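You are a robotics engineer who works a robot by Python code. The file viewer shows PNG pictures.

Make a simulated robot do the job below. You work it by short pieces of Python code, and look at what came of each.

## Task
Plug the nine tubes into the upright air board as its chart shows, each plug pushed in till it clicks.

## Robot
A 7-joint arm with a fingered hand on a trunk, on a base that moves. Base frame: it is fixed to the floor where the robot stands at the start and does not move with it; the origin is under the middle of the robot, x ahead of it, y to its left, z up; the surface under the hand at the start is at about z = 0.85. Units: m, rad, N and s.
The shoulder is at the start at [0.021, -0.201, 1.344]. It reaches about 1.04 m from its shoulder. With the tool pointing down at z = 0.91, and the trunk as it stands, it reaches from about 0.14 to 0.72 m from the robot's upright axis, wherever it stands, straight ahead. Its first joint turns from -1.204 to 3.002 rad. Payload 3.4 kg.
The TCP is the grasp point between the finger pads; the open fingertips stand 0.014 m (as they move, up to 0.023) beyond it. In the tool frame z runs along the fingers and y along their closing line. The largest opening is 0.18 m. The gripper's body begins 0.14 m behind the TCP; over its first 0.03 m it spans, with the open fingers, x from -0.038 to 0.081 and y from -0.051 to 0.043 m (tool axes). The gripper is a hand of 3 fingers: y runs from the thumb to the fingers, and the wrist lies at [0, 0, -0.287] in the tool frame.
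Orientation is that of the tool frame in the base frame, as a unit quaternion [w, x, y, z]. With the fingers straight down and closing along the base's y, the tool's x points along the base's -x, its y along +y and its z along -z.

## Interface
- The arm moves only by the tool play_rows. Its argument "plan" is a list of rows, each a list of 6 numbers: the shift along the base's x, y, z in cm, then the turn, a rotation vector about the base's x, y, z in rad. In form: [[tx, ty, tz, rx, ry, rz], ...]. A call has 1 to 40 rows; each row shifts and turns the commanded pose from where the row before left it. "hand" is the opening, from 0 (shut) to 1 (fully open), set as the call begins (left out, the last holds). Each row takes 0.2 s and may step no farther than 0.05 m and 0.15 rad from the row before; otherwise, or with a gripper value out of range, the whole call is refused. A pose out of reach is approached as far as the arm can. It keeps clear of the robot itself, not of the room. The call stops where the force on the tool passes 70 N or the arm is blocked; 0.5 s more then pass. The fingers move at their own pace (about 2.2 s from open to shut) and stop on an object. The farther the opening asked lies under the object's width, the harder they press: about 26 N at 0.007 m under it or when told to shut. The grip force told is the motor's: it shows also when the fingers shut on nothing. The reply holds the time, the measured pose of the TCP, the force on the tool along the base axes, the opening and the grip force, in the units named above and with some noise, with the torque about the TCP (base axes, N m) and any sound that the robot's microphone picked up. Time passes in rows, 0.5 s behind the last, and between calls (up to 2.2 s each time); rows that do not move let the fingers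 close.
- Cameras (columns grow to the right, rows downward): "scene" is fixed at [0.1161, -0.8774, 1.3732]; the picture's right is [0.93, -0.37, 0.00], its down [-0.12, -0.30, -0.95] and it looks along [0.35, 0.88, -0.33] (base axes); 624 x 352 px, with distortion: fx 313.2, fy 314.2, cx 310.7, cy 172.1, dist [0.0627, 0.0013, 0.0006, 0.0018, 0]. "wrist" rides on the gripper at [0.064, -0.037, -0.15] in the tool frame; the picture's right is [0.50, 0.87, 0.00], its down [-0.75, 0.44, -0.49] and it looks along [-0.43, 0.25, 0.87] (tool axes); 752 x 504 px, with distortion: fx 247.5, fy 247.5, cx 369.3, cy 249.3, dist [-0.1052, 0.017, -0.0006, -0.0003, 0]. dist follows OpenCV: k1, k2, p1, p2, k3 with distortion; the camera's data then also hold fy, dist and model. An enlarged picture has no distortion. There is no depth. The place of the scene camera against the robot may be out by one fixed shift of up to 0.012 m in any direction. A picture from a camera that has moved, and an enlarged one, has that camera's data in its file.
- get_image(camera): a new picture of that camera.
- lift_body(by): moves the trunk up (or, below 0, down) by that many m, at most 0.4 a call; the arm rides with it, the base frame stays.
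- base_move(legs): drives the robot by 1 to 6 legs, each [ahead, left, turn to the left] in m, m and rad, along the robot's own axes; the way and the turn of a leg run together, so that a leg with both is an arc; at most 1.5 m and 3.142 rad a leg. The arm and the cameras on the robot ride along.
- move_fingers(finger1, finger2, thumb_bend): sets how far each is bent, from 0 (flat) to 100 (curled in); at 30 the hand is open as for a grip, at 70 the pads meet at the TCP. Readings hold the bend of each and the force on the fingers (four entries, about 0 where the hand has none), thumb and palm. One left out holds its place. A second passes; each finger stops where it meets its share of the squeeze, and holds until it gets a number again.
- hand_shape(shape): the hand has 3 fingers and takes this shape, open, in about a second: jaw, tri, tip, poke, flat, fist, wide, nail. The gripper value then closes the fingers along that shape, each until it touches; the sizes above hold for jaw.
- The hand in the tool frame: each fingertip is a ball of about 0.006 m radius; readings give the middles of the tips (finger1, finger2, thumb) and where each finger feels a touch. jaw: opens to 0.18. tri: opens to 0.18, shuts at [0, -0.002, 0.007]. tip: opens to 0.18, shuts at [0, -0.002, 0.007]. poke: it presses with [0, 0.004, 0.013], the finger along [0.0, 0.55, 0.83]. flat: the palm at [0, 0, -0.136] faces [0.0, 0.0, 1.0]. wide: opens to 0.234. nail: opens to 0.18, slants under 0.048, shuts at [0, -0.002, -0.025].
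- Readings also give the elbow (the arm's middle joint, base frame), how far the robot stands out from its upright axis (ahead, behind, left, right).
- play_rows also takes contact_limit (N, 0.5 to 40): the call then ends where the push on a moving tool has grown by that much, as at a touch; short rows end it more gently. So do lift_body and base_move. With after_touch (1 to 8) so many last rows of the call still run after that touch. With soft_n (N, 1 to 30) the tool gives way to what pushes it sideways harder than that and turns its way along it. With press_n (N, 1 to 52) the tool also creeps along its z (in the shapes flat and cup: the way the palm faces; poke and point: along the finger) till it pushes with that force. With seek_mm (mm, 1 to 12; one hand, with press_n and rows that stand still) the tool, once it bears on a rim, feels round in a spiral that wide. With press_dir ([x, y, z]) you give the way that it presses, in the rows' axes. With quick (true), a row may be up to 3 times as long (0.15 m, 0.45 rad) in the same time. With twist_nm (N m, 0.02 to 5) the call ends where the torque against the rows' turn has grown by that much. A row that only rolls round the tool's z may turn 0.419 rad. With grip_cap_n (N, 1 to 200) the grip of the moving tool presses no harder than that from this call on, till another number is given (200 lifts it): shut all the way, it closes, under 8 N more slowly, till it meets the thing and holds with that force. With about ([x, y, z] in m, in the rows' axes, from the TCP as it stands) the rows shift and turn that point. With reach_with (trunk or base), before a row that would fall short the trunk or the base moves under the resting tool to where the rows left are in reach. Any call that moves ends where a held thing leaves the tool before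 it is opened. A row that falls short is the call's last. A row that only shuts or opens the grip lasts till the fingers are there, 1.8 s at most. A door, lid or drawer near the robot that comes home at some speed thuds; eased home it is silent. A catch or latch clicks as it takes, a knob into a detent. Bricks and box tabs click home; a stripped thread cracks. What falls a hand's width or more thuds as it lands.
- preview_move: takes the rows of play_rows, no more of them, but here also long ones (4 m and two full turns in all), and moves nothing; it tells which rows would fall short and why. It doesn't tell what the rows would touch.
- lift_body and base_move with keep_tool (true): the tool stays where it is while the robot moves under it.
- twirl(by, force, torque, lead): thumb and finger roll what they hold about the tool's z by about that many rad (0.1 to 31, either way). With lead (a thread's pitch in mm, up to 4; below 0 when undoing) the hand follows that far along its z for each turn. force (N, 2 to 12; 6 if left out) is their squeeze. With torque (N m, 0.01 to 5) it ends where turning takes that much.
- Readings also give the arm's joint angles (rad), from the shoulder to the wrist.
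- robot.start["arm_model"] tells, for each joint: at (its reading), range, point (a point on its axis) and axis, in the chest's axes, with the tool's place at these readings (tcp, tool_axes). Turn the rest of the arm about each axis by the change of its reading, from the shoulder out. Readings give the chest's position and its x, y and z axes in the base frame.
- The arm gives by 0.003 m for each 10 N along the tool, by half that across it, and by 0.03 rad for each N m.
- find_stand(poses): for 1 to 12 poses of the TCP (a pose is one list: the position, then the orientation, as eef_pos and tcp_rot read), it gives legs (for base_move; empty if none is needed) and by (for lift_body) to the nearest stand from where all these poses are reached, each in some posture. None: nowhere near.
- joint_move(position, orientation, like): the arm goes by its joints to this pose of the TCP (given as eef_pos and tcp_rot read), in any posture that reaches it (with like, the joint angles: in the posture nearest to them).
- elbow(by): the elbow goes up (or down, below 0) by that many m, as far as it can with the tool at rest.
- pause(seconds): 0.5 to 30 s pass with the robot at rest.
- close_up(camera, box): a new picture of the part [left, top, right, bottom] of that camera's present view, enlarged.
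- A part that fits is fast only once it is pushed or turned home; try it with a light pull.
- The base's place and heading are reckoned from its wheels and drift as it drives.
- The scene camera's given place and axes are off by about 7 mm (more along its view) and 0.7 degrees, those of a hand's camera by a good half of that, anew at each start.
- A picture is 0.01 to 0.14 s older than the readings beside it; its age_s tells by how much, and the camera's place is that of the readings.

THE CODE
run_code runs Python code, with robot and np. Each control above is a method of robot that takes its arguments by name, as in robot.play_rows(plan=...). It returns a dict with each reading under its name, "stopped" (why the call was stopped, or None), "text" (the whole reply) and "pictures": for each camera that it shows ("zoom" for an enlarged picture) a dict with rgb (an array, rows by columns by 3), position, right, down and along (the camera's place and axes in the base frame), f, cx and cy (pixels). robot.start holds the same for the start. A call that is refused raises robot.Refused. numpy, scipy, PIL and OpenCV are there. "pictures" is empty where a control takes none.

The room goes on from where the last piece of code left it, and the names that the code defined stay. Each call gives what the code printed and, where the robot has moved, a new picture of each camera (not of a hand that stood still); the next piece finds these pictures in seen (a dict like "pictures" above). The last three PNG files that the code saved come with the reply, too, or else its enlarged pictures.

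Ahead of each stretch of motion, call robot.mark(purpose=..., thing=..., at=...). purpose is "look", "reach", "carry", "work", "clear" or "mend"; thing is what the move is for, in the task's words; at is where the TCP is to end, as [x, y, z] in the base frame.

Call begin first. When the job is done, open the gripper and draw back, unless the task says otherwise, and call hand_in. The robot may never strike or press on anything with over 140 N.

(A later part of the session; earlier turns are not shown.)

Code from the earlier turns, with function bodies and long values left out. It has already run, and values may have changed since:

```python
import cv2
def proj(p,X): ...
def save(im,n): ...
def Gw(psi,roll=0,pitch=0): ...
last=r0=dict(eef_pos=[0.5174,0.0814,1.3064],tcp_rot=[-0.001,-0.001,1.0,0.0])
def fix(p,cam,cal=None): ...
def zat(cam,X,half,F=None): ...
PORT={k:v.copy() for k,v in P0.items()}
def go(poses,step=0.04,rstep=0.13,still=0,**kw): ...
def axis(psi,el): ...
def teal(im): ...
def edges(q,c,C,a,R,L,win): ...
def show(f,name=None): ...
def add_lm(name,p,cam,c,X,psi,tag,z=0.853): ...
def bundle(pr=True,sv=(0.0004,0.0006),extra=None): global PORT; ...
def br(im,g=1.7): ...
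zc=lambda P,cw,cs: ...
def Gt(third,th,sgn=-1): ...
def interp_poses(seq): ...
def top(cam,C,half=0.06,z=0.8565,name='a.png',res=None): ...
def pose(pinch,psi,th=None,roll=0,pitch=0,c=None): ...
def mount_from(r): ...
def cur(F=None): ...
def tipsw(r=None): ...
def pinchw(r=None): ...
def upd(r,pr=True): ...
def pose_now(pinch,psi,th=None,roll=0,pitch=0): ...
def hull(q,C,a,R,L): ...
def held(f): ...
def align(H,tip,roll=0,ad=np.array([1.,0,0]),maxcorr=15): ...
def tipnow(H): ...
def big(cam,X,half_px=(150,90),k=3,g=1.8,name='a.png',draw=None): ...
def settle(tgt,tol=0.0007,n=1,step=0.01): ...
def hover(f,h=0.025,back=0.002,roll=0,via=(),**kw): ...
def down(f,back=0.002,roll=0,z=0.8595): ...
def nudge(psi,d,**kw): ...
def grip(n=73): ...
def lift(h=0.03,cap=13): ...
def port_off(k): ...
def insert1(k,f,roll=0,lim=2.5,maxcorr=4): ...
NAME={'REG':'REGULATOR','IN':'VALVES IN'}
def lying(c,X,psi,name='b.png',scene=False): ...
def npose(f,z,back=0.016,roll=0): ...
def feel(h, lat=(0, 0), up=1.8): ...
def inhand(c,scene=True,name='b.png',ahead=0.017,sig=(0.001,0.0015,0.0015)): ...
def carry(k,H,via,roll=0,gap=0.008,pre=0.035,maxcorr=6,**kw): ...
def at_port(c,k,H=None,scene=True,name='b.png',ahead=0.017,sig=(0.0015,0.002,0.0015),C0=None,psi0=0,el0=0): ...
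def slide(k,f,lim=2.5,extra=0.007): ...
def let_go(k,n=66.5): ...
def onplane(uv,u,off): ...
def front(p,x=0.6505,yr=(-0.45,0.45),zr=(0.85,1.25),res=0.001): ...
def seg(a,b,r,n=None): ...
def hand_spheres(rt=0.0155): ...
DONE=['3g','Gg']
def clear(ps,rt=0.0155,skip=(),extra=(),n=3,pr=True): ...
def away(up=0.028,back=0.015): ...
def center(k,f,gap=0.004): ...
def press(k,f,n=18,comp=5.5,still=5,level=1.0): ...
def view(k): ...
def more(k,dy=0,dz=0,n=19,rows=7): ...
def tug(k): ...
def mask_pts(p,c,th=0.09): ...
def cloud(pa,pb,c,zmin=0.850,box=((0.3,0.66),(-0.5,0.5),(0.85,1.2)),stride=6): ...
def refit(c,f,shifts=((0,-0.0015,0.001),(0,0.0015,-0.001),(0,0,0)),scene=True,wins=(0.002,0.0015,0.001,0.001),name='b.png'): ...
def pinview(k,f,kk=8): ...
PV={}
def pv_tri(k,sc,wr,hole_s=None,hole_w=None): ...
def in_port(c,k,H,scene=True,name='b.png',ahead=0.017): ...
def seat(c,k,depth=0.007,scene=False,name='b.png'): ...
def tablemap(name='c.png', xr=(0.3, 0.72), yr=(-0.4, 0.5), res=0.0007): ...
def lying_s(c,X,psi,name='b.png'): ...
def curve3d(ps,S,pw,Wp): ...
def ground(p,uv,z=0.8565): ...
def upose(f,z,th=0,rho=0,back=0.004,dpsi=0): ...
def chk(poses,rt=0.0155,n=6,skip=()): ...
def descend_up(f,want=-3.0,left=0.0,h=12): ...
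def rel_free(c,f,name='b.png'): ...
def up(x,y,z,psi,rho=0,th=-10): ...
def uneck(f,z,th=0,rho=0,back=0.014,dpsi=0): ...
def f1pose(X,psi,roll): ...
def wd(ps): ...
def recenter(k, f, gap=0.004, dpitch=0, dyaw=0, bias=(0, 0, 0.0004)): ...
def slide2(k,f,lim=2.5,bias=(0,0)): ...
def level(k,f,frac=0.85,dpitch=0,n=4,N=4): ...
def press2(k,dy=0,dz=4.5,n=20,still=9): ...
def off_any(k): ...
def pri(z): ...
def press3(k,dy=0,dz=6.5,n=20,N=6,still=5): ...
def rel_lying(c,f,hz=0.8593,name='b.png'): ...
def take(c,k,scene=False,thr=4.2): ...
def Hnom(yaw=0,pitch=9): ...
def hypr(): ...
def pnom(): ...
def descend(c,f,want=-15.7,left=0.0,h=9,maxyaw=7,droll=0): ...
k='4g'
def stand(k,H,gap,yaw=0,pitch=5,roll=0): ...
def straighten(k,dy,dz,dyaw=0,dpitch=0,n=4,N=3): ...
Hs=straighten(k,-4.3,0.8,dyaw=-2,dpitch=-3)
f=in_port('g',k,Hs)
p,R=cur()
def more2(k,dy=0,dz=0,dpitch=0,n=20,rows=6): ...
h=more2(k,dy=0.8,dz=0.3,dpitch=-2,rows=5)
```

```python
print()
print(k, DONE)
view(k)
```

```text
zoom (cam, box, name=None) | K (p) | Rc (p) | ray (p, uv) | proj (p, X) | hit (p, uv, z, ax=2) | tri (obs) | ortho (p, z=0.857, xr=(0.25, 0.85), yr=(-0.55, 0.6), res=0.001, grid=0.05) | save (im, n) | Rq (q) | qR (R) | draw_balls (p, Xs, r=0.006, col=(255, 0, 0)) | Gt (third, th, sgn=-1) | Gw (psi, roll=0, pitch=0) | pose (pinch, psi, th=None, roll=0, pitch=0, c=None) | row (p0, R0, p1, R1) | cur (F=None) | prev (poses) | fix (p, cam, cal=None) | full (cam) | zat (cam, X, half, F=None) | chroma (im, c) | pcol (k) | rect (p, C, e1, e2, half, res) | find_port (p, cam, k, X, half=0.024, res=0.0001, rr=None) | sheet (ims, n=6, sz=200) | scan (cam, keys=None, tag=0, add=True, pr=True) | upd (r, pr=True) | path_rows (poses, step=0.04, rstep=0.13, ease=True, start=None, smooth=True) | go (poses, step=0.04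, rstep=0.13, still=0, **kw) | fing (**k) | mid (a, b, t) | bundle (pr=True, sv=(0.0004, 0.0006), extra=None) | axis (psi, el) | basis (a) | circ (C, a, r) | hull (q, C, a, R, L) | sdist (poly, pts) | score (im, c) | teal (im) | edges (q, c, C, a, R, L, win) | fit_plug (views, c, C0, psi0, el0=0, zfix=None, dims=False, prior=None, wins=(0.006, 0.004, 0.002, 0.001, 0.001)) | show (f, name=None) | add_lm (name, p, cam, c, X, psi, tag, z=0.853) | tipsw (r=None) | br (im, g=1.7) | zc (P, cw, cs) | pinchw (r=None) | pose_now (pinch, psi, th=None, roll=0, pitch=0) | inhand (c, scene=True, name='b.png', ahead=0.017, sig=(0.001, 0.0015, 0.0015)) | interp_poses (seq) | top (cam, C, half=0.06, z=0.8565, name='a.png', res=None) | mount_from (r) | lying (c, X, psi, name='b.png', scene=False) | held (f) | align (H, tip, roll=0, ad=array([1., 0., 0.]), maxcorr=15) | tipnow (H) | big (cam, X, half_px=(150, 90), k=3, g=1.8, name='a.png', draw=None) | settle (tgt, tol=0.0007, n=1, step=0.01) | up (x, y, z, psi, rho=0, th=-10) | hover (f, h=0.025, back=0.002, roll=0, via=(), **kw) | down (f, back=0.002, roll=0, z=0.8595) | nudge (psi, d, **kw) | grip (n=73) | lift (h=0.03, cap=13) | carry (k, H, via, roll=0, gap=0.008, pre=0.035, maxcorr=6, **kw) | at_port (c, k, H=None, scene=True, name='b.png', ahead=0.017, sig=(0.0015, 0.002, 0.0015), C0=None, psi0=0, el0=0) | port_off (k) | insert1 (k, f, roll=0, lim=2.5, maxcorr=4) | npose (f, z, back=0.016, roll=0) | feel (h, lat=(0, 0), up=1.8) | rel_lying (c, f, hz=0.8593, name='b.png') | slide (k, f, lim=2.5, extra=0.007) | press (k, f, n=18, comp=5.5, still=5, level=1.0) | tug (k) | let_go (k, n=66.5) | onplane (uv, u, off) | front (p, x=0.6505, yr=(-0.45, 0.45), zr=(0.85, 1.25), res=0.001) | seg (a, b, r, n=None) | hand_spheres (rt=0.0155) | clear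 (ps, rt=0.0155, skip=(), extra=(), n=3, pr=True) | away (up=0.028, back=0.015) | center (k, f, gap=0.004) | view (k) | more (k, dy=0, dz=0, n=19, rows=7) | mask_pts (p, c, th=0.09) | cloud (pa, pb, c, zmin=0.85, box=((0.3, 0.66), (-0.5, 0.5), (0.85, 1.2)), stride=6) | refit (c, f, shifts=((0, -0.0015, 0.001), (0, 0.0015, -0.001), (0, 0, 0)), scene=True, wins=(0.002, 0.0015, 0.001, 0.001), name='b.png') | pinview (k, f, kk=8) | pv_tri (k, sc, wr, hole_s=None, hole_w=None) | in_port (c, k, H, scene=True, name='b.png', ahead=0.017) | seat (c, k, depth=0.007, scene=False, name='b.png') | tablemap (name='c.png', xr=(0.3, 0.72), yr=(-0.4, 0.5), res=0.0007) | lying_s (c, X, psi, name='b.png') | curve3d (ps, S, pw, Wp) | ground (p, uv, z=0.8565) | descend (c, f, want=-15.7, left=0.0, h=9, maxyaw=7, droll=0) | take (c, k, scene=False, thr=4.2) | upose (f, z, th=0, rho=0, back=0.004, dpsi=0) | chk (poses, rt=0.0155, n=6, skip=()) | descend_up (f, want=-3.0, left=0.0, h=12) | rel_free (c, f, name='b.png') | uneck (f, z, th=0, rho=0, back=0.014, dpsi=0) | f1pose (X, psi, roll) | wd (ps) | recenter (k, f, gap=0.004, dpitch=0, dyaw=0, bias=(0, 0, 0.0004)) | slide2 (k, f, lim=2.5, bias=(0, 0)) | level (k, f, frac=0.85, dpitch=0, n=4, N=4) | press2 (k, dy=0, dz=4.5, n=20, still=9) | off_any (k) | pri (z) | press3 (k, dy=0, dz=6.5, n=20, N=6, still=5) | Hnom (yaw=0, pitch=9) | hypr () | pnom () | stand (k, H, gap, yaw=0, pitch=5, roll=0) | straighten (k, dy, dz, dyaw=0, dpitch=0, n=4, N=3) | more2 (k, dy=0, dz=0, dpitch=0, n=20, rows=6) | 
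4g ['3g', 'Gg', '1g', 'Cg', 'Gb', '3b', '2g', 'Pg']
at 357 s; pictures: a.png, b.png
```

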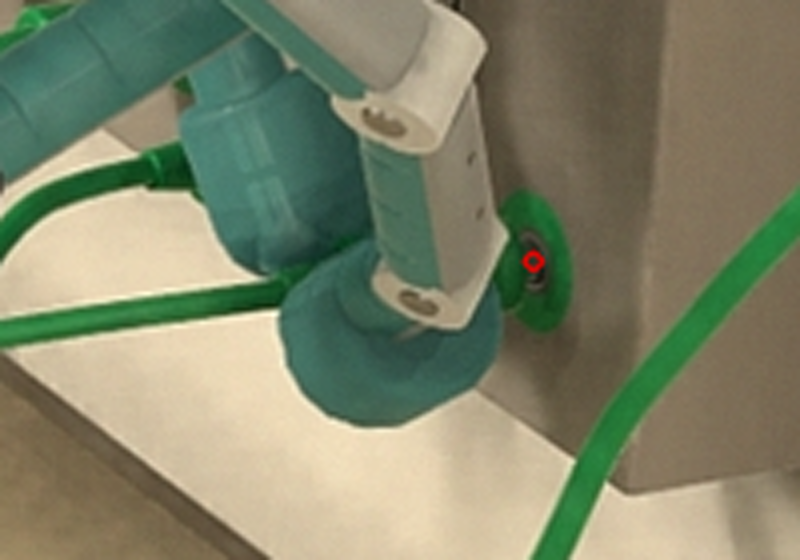

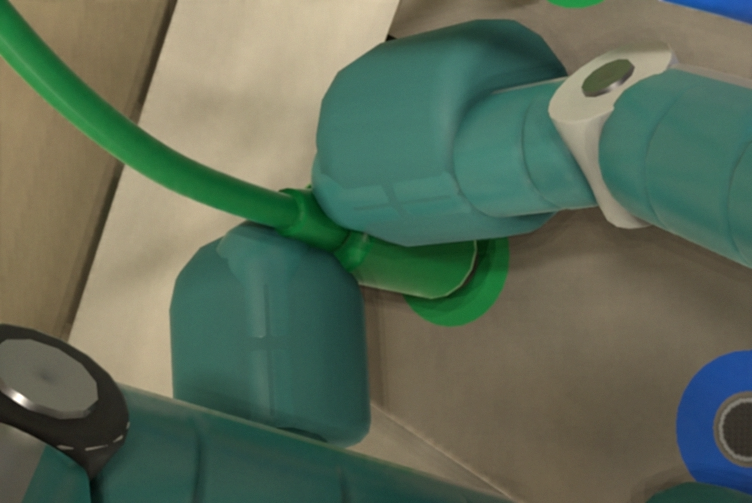

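```python
f=seat('g','4g',depth=0.006,scene=True)
hypr(); print(tipsw(), pinchw()-PORT['4g'])
print('tail', ((f['tip']-f['a']*0.039-PORT['4g'])*1000).round(1))
```

```text
view offset mm [0.  0.1 0.9] ['4b', '2b']
C [ 0.6348 -0.0885  0.9735] psi -7.8 el 0.7 R 6.40 L 24.00 n [22, 15] inl 33 sd [0.07 0.07 0.14] [0.7 0.8]
   depth mm [ 6.1 -0.4 -0.1] pinch-port [-31.9   2.6   0.1]
hand yaw,pitch,roll [ 1.5  2.5 12.2]
[[ 0.6208 -0.0809  0.9778]
 [ 0.6162 -0.0959  0.972 ]
 [ 0.6331 -0.1049  1.0478]] [-0.0319  0.0027  0.001 ]
tail [-32.5   4.9  -0.6]
at 357 s; pictures: b.png
```

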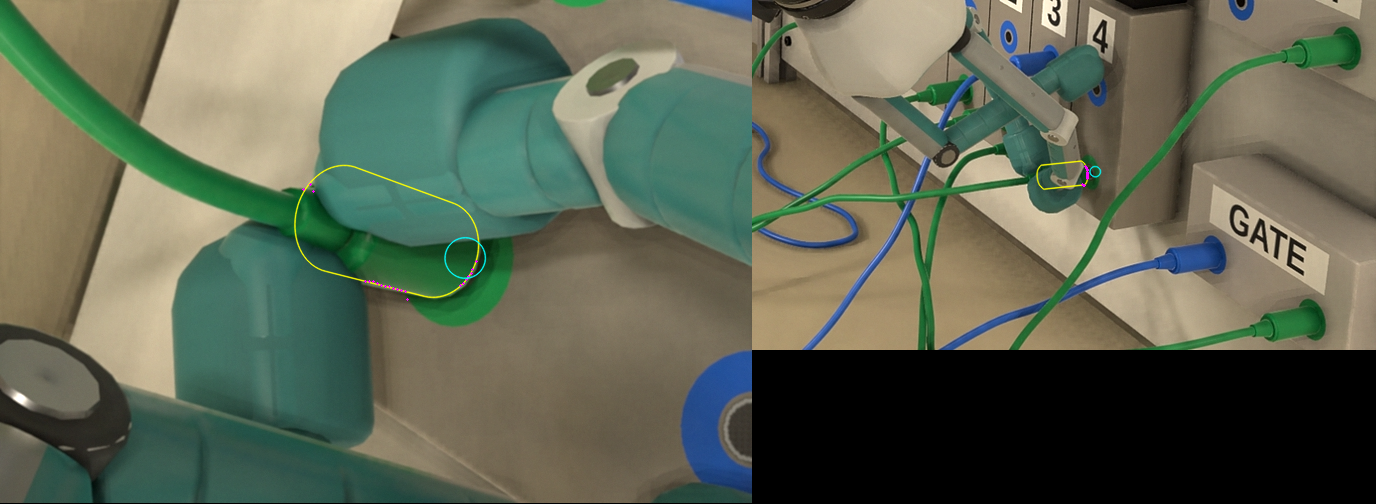

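```python
p,R=cur(); D=R@np.array([-0.0011,0.0138,0.0044])*1000; print(D.round(1))
robot.mark(purpose='work',thing='plug into port '+NAME[k],at=[float(x) for x in PORT[k]-[0.03,0,0]])
fr=0.7
dy=-D[1]*fr-2.7; dz=-D[2]*fr-0.2
print(dy,dz)
rows=[[0,dy/10*w,dz/10*w,0,0,0] for w in (0.3,0.3,0.25,0.15)]+[[0]*6]*2
r=upd(robot.play_rows(plan=[[float(x) for x in r_] for r_ in rows],press_n=5,press_dir=[1,0,0]))
print(last['fingertips'][:2],((pinchw()-PORT[k])*1000).round(1),tipsw()[:2]-PORT[k])
view(k)
```

```text
[12.6 -2.4  6.8]
-1.026588681760556 -4.9511289089048605
t 358.0 stop None pos [0.622, -0.0922, 0.9794] F [-10.66, 1.18, 1.65] M [0.04, 0.06, 0.1] bend [70.0, 72.0, 100.0] ff [7.9, 6.3, 0.0, 0.1, 0.0, 0.1] grip 7.5
   extra {'touch': [[0.0073, -0.0025, 0.0084], [-0.0029, -0.0056, 0.0066], None]}
[[0.0098, -0.0033, 0.0034], [-0.006, -0.009, 0.0019]] [-32.1   1.8  -0.3] [[-0.0298  0.0092  0.003 ]
 [-0.0345 -0.0056 -0.0035]]
at 358 s; pictures: scene, wrist, a.png, b.png
```

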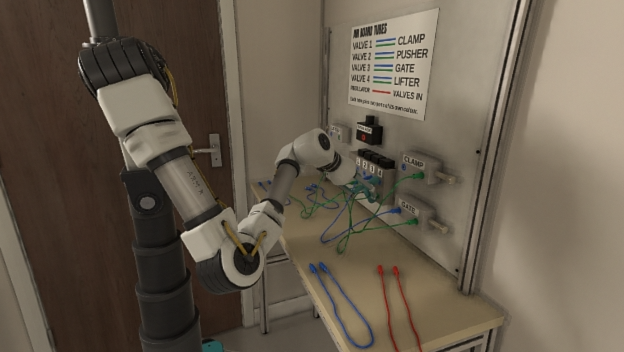

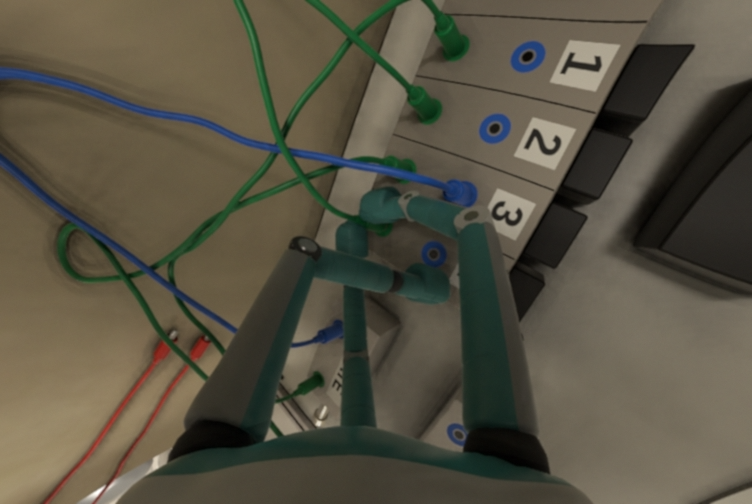

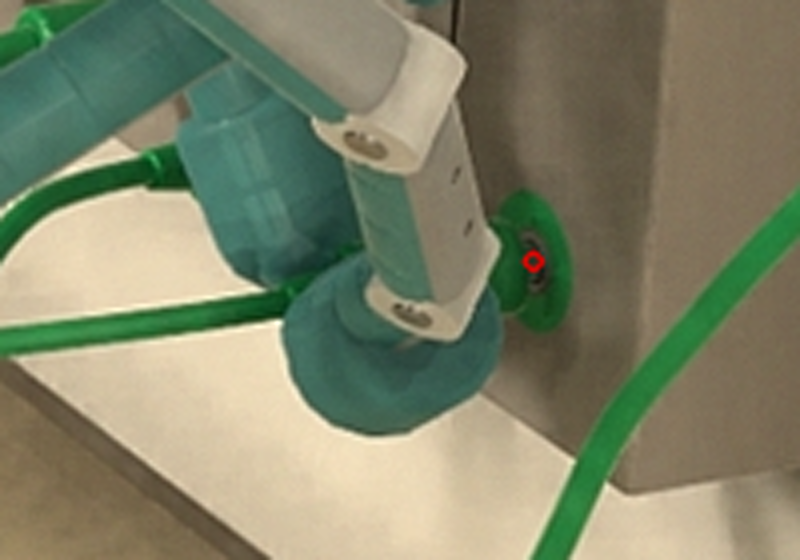

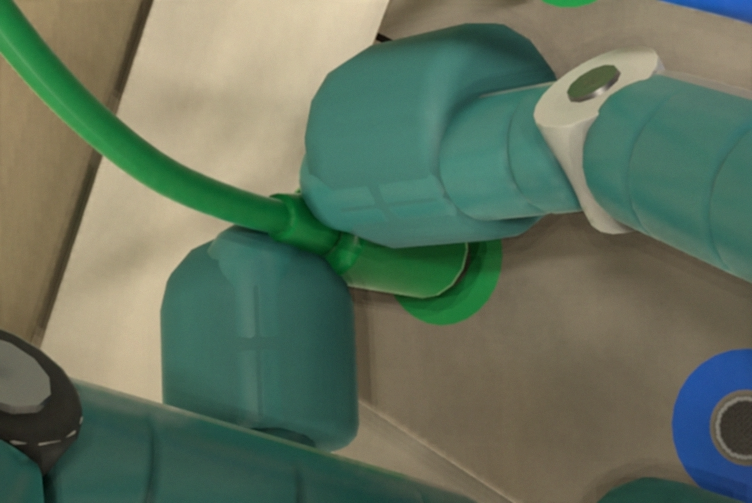

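```python
def axview(k,depth=0.006,s_sc=6,s_wr=2.2):
    d=port_off(k); ims=[]
    for cam,hp,s in (('scene',(65,45),s_sc),('wrist',(170,120),s_wr)):
        X=PORT[k]-[0.022,0,0]
        p=fix(zat(cam,X,0.025),cam)
        if cam=='wrist': p['position']=p['position']-d
        im=br(p['rgb'],1.8); u,v=proj(p,X)[0].astype(int); u0,v0=max(0,u-hp[0]),max(0,v-hp[1])
        crop=cv2.resize(im[v0:v0+2*hp[1],u0:u0+2*hp[0]],None,fx=s,fy=s,interpolation=cv2.INTER_CUBIC)
        def P(X): q=proj(p,X)[0]; return (q-[u0,v0]+0.5)*s-0.5
        x0=0.010-depth
        for t in np.arange(0,0.056,0.004): cv2.circle(crop,tuple(np.round(P(PORT[k]-[t,0,0])).astype(int).tolist()),2,(255,255,0),-1)
        for t,r_ in ((x0,0.0064),(x0+0.024,0.0064),(x0+0.034,0.004)):
            c=np.array([P(PORT[k]+[-t,r_*np.cos(a),r_*np.sin(a)]) for a in np.linspace(0,2*np.pi,40)])
            cv2.polylines(crop,[np.round(c*16).astype(np.int32)],True,(255,0,255),1,cv2.LINE_AA,4)
        ims.append(crop); PV[cam]=(p,u0,v0,s)
    save(ims[0],'a.png'); save(ims[1],'b.png')
axview(k)
big('scene',PORT['Gb']-[0.02,0,0],(65,45),6,name='c.png',draw=[PORT['Gb']-[t,0,0] for t in (0,0.024,0.034)])
```

```text
view offset mm [ 0.  -0.   0.1] ['4b', '2b']
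at 358 s; pictures: a.png, b.png, c.png
```

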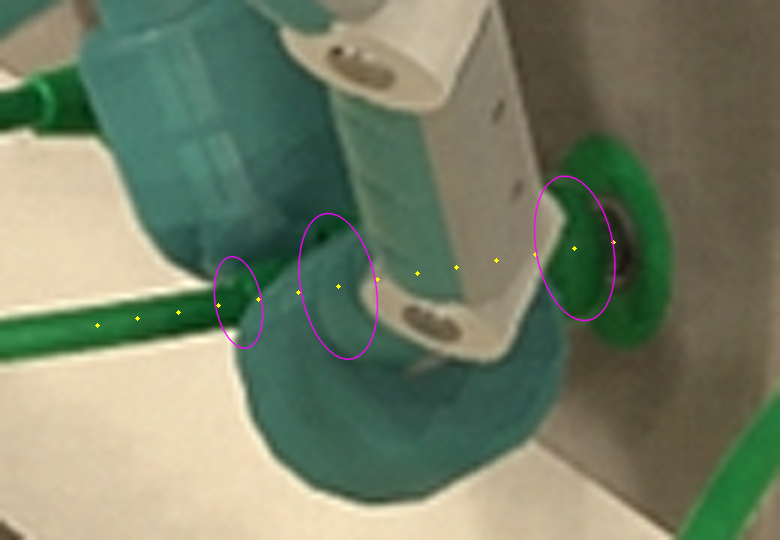

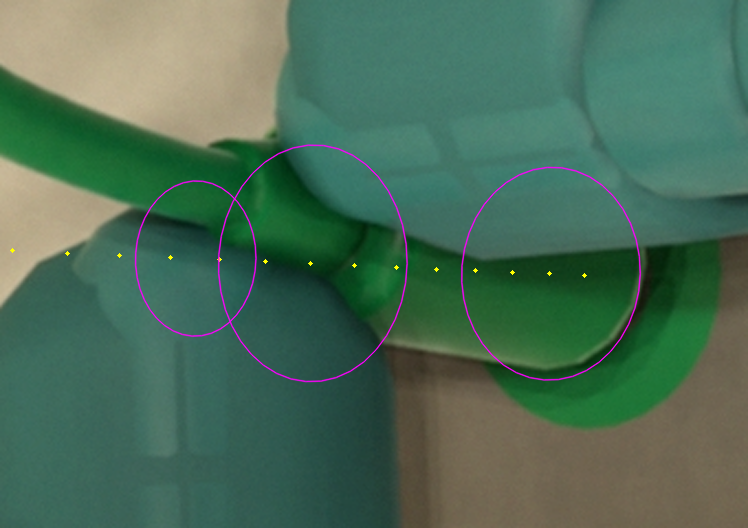

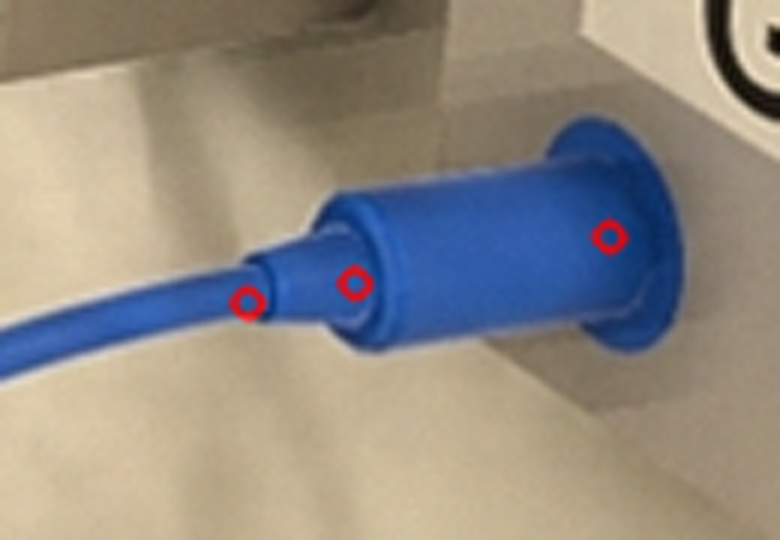

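```python
o=pv_tri(k,(236,303),(232+720,192)); print(((o[0]-PORT[k])*1000).round(1))
for cam in ('scene','wrist'):
    p=PV[cam][0]; v=PORT[k]-[0.037,0,0]-p['position']; print(cam,v/np.linalg.norm(v),p['down'])
hypr()
```

```text
(array([ 0.6147, -0.0877,  0.9724]), [0.00043516393449880047, 0.00043516393449902674])
[-35.8   3.4  -1.4]
scene [ 0.4959  0.7758 -0.3902] [-0.1117 -0.3024 -0.9466]
wrist [ 0.7801 -0.2472 -0.5747] [-0.0569 -0.8769  0.4773]
hand yaw,pitch,roll [ 1.6  2.1 12.3]
at 358 s; pictures: none, as the robot has not moved
```

```python
rows=[[0,-0.25/3,0.10/3,0,0,0]]*3+[[0]*6]*2
r=upd(robot.play_rows(plan=[[float(x) for x in r_] for r_ in rows],press_n=8,press_dir=[1,0,0]))
print(r.get('heard'),last['fingertips'][:2],((pinchw()-PORT[k])*1000).round(1),tipsw()[:2]-PORT[k])
axview(k)
```

```text
t 359.2 stop None pos [0.619, -0.0949, 0.9777] F [-7.65, 1.53, -0.32] M [0.0, 0.05, 0.05] bend [70.0, 72.0, 100.0] ff [7.6, 5.4, 0.0, 0.1, 0.0, 0.0] grip 6.8
   extra {'touch': [[0.0069, -0.002, 0.0081], [-0.0037, -0.0061, 0.0074], None]}
None [[0.0098, -0.0033, 0.0034], [-0.0059, -0.0078, 0.0031]] [-31.7  -0.6  -0.6] [[-0.0302  0.0067  0.0025]
 [-0.0332 -0.008  -0.0038]]
   view offset mm [ 0.  -0.5  0.2] ['4b', '2b']
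at 359 s; pictures: scene, wrist, a.png, b.png
```

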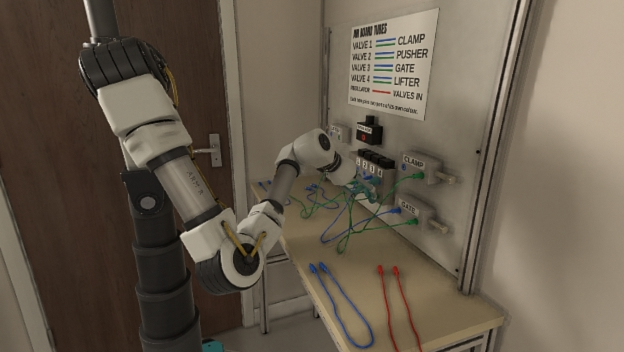

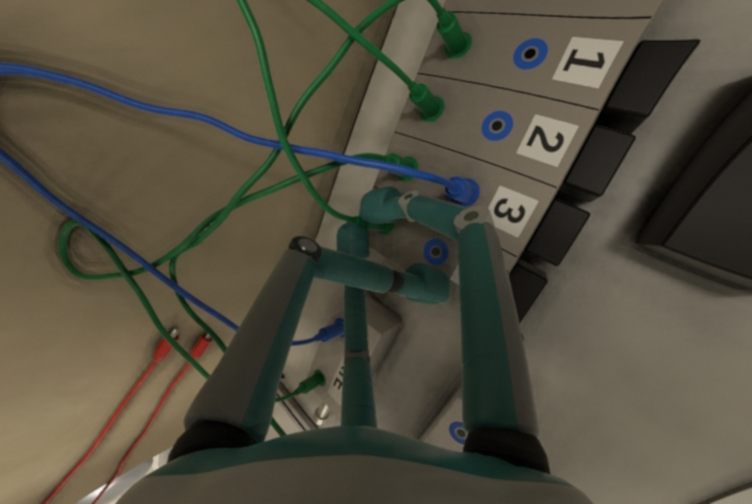

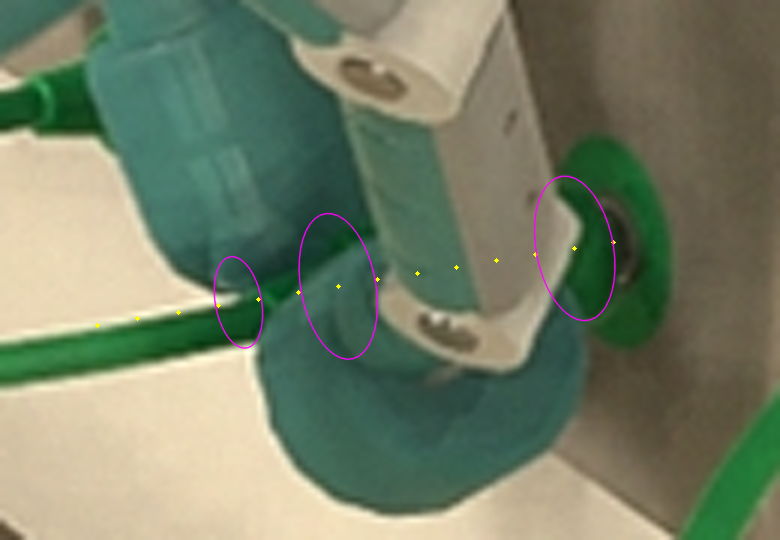

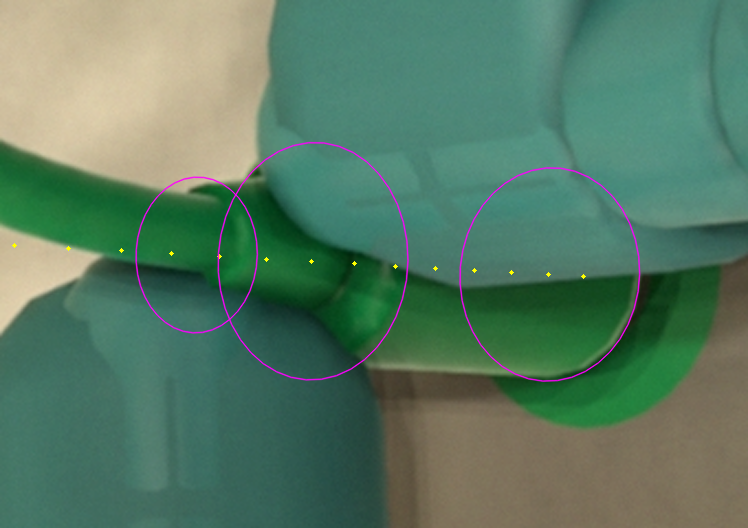

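```python
rows=[[0,-0.01,0.15,0,0,0],[0,-0.02,0.12,0,0,0],[0,-0.02,0.09,0,0,0],[0,-0.02,0.07,0,0,0],[0,-0.02,0.05,0,0,0]]+[[0]*6]*4
r=upd(robot.play_rows(plan=rows,press_n=19,press_dir=[1,0,0]))
print(r.get('heard'),last['fingertips'][:2],((pinchw()-PORT[k])*1000).round(1),tipsw()[:2]-PORT[k])
axview(k,depth=0.010 if r.get('heard') else 0.006)
```

```text
t 361.2 stop None pos [0.6275, -0.0967, 0.9828] F [-13.92, 1.56, -1.45] M [0.03, 0.16, 0.07] bend [71.0, 72.0, 100.0] ff [9.3, 9.2, 0.1, 0.1, 0.0, 0.0] grip 9.1
   extra {'touch': [[0.0065, -0.0059, 0.0072], [-0.0024, -0.0098, 0.0068], None], 'heard': 'snap'}
snap [[0.0103, -0.0065, 0.0029], [-0.006, -0.0116, 0.0006]] [-27.8   0.6   1.7] [[-0.0253  0.0084  0.0045]
 [-0.0302 -0.0072 -0.0011]]
   view offset mm [0.  1.1 0.1] ['4b', '2b', 'Gb']
at 361 s; pictures: scene, wrist, a.png, b.png
```

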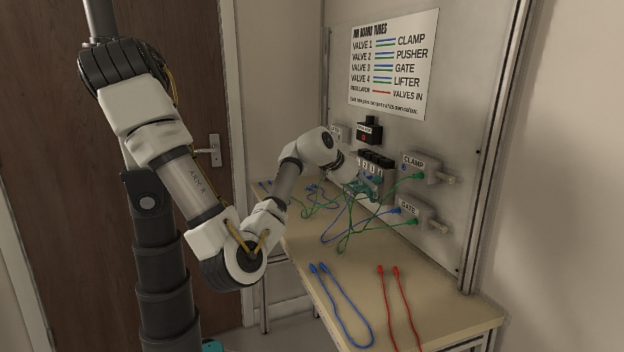

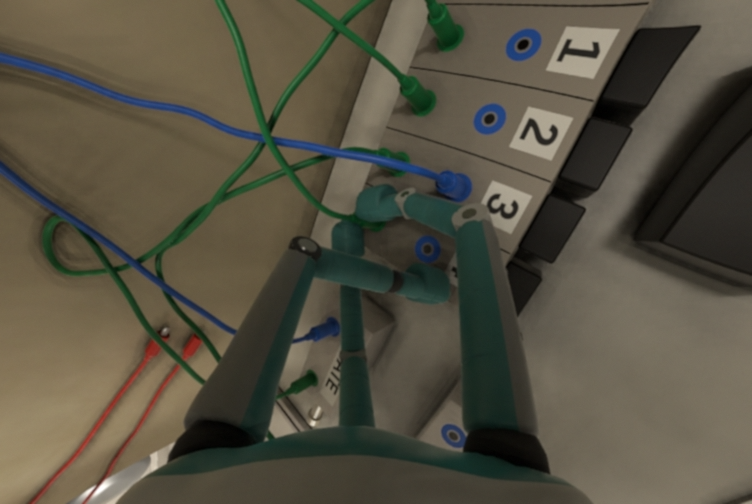

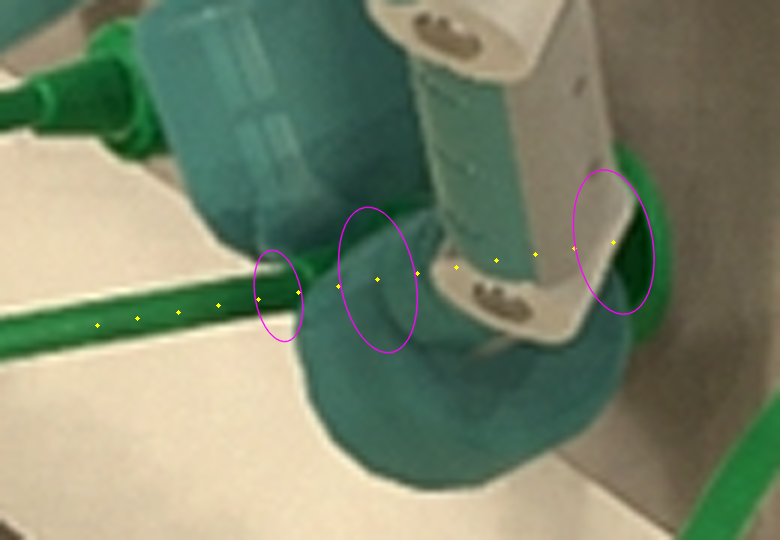

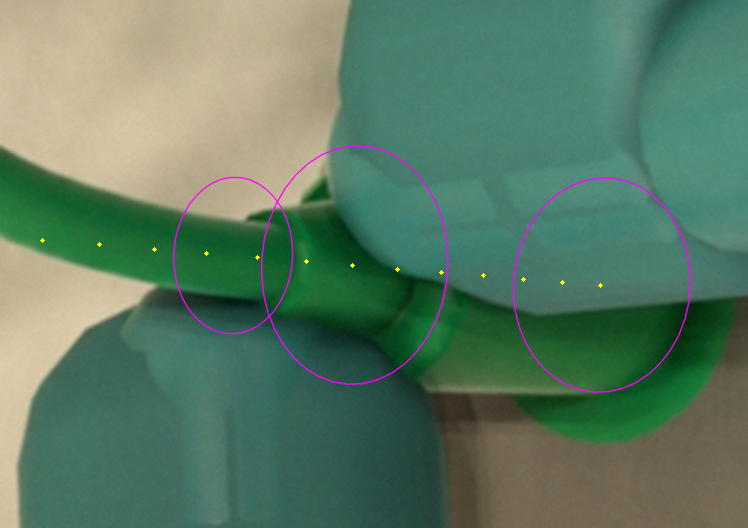

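```python
tug(k); let_go(k); DONE.append(k)
a=tablemap()
top('scene',(0.47,0.30),half=0.16,name='a.png');
```

```text
t 362.8 stop stopped in row 6: the held thing left the tool; the commanded pose is now the measured one pos [0.6095, -0.097, 0.9812] F [0.63, 0.45, 1.42] M [0.03, 0.01, 0.05] bend [70.0, 71.0, 100.0] ff [0.1, 0.0, 0.0, 0.0, 0.1, 0.1] grip 0.1
   extra {'stopped in row 6': 'the held thing left the tool; the commanded pose is now the measured one'}
   tips [[0.0052, 0.0049, 0.0048], [-0.0055, 0.003, 0.0063]] pinch-port [-34.5  -5.1   5.6]
t 363.7 stop None pos [0.6097, -0.0969, 0.9812] F [0.1, 0.07, 0.0] M [0.0, 0.0, 0.0] bend [66.0, 66.0, 100.0] ff [0.0, 0.0, 0.1, 0.1, 0.1, 0.0] grip 0.0
at 364 s; pictures: scene, wrist, c.png, a.png
```

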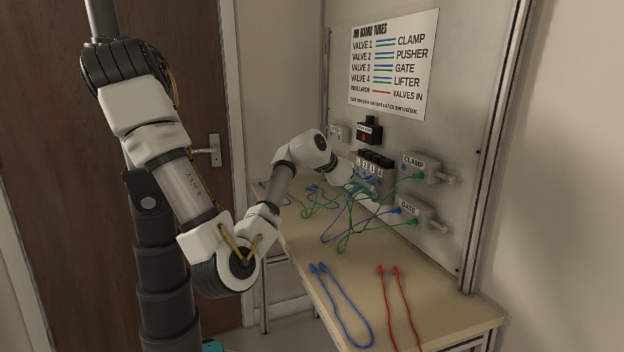

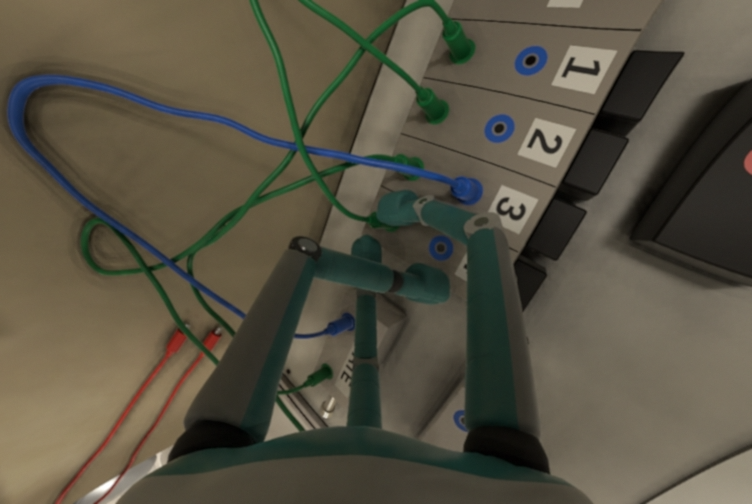

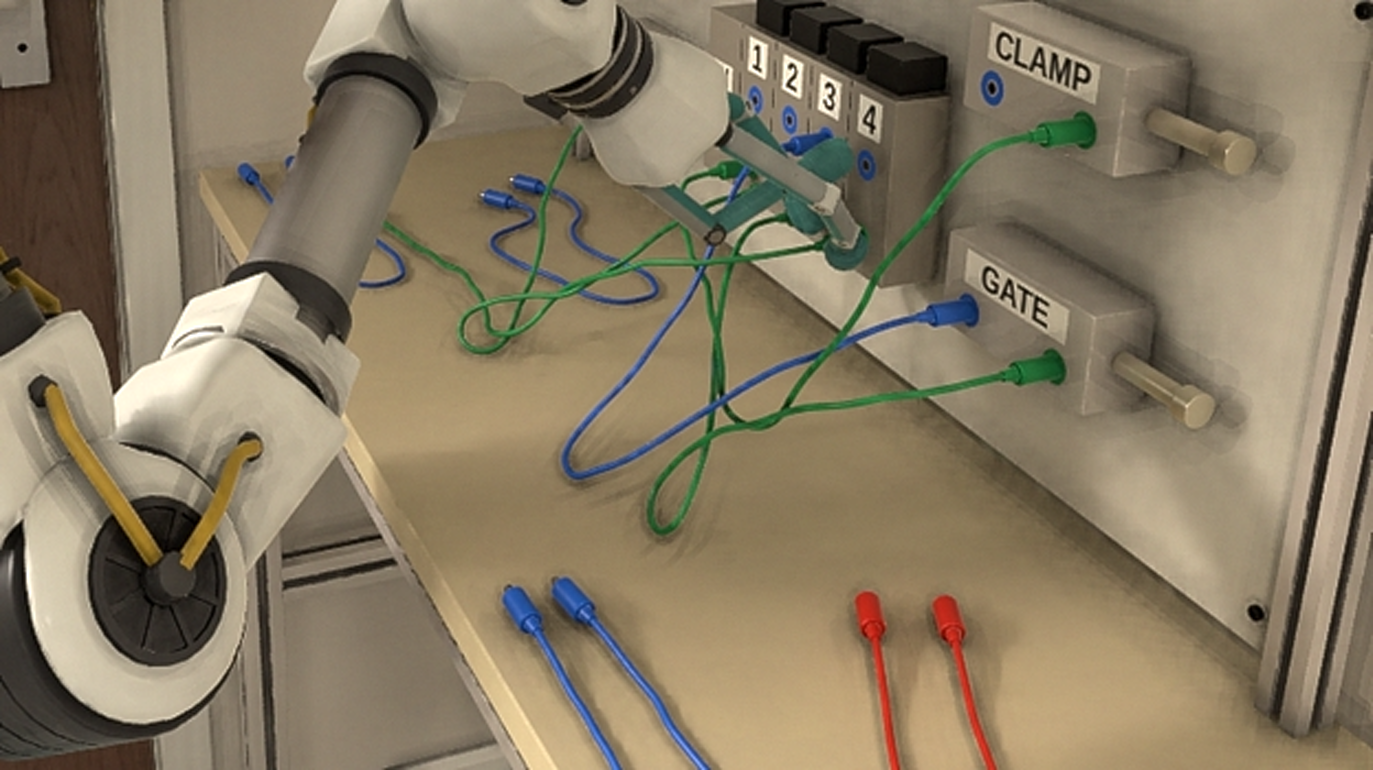

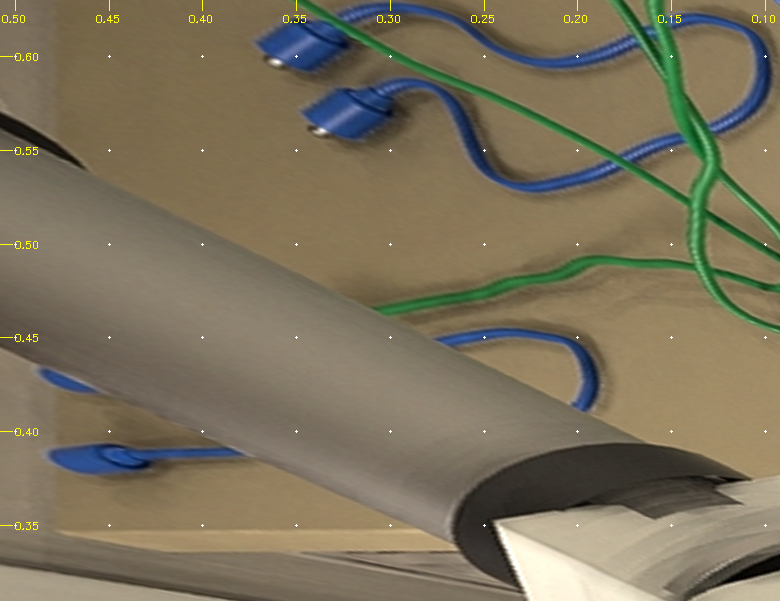

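```python
k='Lg'; c='g'
f0=dict(C=np.array([0.448,0.318,0.8565]),psi=100)
P=away(0.03,0.018)+[pose((0.565,-0.09,1.075),0,roll=6),pose((0.53,0.04,1.10),25),pose((0.48,0.20,1.04),65),pose((0.455,0.285,0.95),95),npose(f0,0.905)]
print([wd(x) for x in P]); chk(P,skip=('4g',))
```

```text
[0.411, 0.393, 0.34, 0.341, 0.429, 0.565, 0.604]
   min clearance per leg [11, 14, 19, 60, 107, 92, 79]
   every row is in reach
at 364 s; pictures: scene, wrist
```

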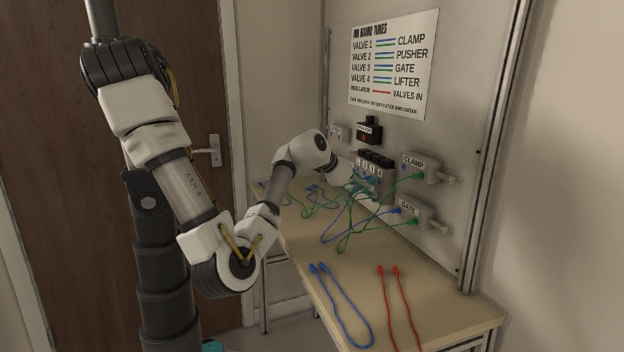

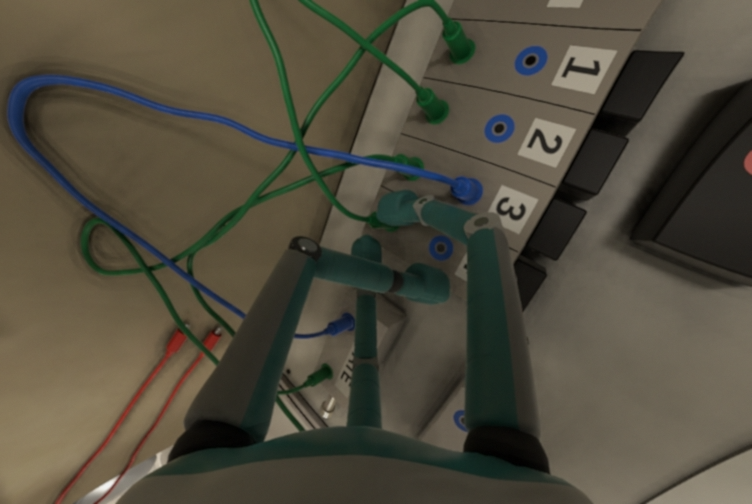

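```python
P=away(0.03,0.012)+[pose((0.588,-0.09,1.06),0,roll=6),pose((0.57,0.04,1.075),22),pose((0.50,0.20,1.03),62),pose((0.455,0.285,0.95),95),npose(f0,0.905)]
print([wd(x) for x in P])
if chk(P,skip=('4g',)) and min(wd(x) for x in P)>0.36:
    robot.mark(purpose='reach',thing='second plug of the green tube from VALVE 4',at=[0.45,0.30,0.86])
    go(P,still=1)
    top('wrist',(0.445,0.32),half=0.075,name='a.png'); tablemap()
```

```text
[0.411, 0.399, 0.366, 0.382, 0.442, 0.565, 0.604]
   min clearance per leg [11, 14, 18, 35, 71, 84, 79]
   every row is in reach
t 367.8 stop None pos [0.4519, 0.2924, 0.9043] F [-0.6, -0.8, -1.0] M [-0.01, -0.01, 0.01] bend [66.0, 66.0, 100.0] ff [0.1, 0.1, 0.0, 0.0, 0.0, 0.1] grip 0.0
   err mm [ 0.5 -1.   1.1] deg [0.39 0.17 0.18] q [0.78, 0.178, -1.223, 1.644, 1.248, -0.981, -0.6]
at 368 s; pictures: scene, wrist, a.png, c.png
```

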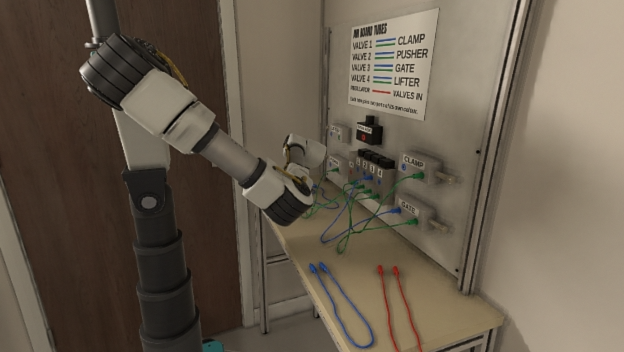

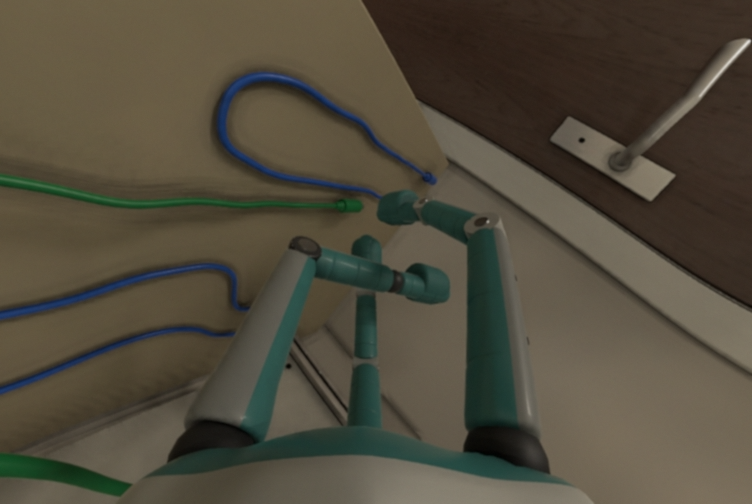

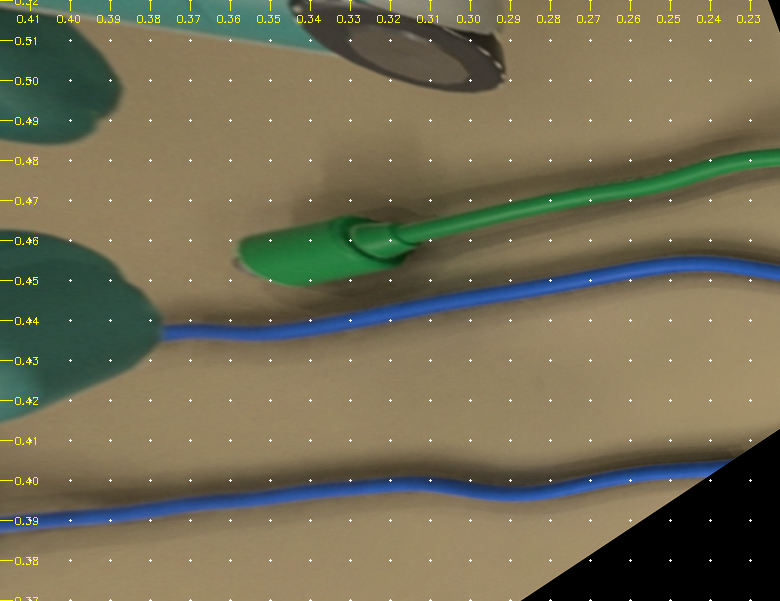

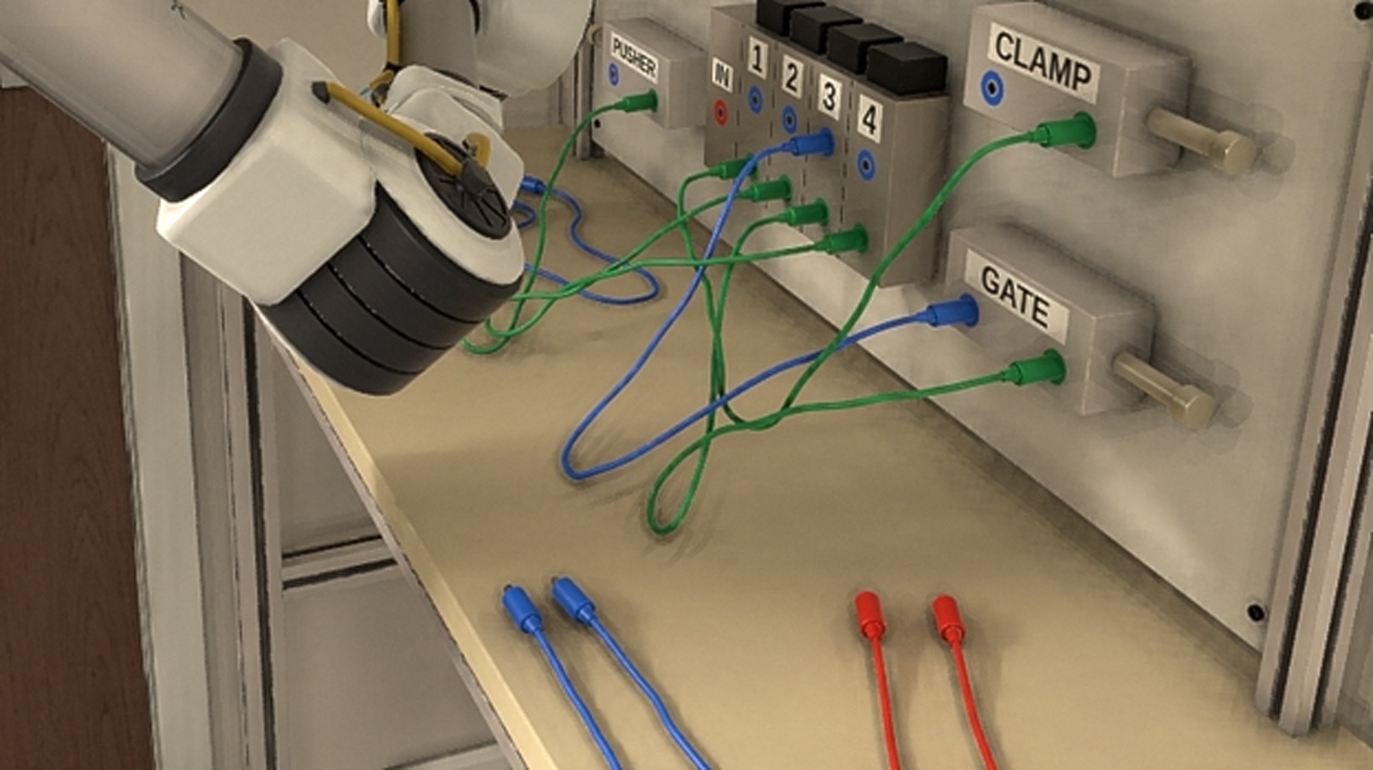

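```python
f=lying('g',(0.457,0.335),100)
im=top('wrist',(0.452,0.32),half=0.04,z=0.852,name='a.png')
```

```text
C [0.4575 0.3358 0.8565] psi 102.0 el 0.0 R 6.39 L 24.00 n [109] inl 90 sd [0.03 0.07 0.02] [0.2 0.1]
pinch rel to plug [-32.4  14.1  50.4]
at 368 s; pictures: b.png, a.png
```

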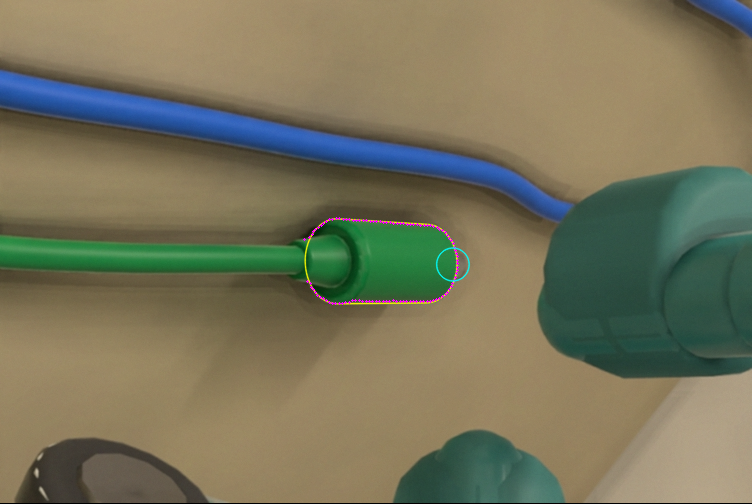

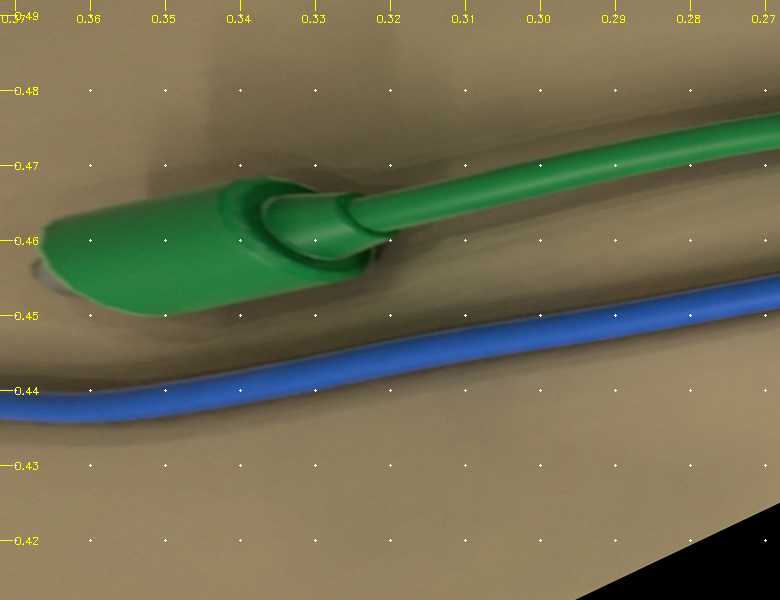

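```python
robot.mark(purpose='reach',thing='second plug of the green tube from VALVE 4',at=[0.472,0.322,0.862])
G=Gw(f['psi'])
def at(ax,left,z): X=f['C']+G@np.array([ax,left,0])/1000; X[2]=z; return pose(X,f['psi'],c=np.array([0,0.0078,0.0072]))
go([at(-7,0,0.878),at(-6,0,0.8648)],step=0.015)
print((G.T@(pnom()-f['C'])*1000).round(1))
rows=[[*(G@np.array([0,-0.4,0]))]+[0,0,0]]*2+[[*(G@np.array([0,-0.35,-0.03]))]+[0,0,0]]*2+[[*(G@np.array([-0.5,0.1,0]))]+[0,0,0]]*2
upd(robot.play_rows(plan=[[float(x) for x in r_] for r_ in rows],contact_limit=4))
print((G.T@(pnom()-f['C'])*1000).round(1), last['fingertips'][:2])
g=lying('g',(f['C']+G@np.array([0,-0.010,0]))[:2],f['psi'])
```

```text
t 369.2 stop None pos [0.4606, 0.3208, 0.8627] F [-0.2, 0.9, 0.5] M [0.0, 0.04, -0.01] bend [66.0, 66.0, 100.0] ff [0.1, 0.0, 0.0, 0.0, 0.1, 0.1] grip 0.1
   err mm [-0.2  0.8  0.2] deg [-0.07  0.07 -0.15] q [0.778, 0.073, -1.244, 1.443, 1.292, -0.948, -0.738]
[-5.2 -0.   8.5]
t 371.3 stop None pos [0.4754, 0.3129, 0.863] F [-1.2, -0.7, -0.3] M [0.02, 0.01, 0.02] bend [66.0, 66.0, 100.0] ff [0.0, 0.0, 0.0, 0.1, 0.0, 0.0] grip 0.2
[-15.3 -12.6   7.9] [[0.013, 0.0082, 0.0071], [-0.0124, 0.0081, 0.0064]]
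C [0.47   0.3369 0.8565] psi 103.7 el 0.0 R 6.40 L 24.00 n [71] inl 62 sd [0.05 0.1  0.02] [0.3 0.1]
pinch rel to plug [-13.8   0.5   8.4]
at 371 s; pictures: scene, wrist, b.png
```

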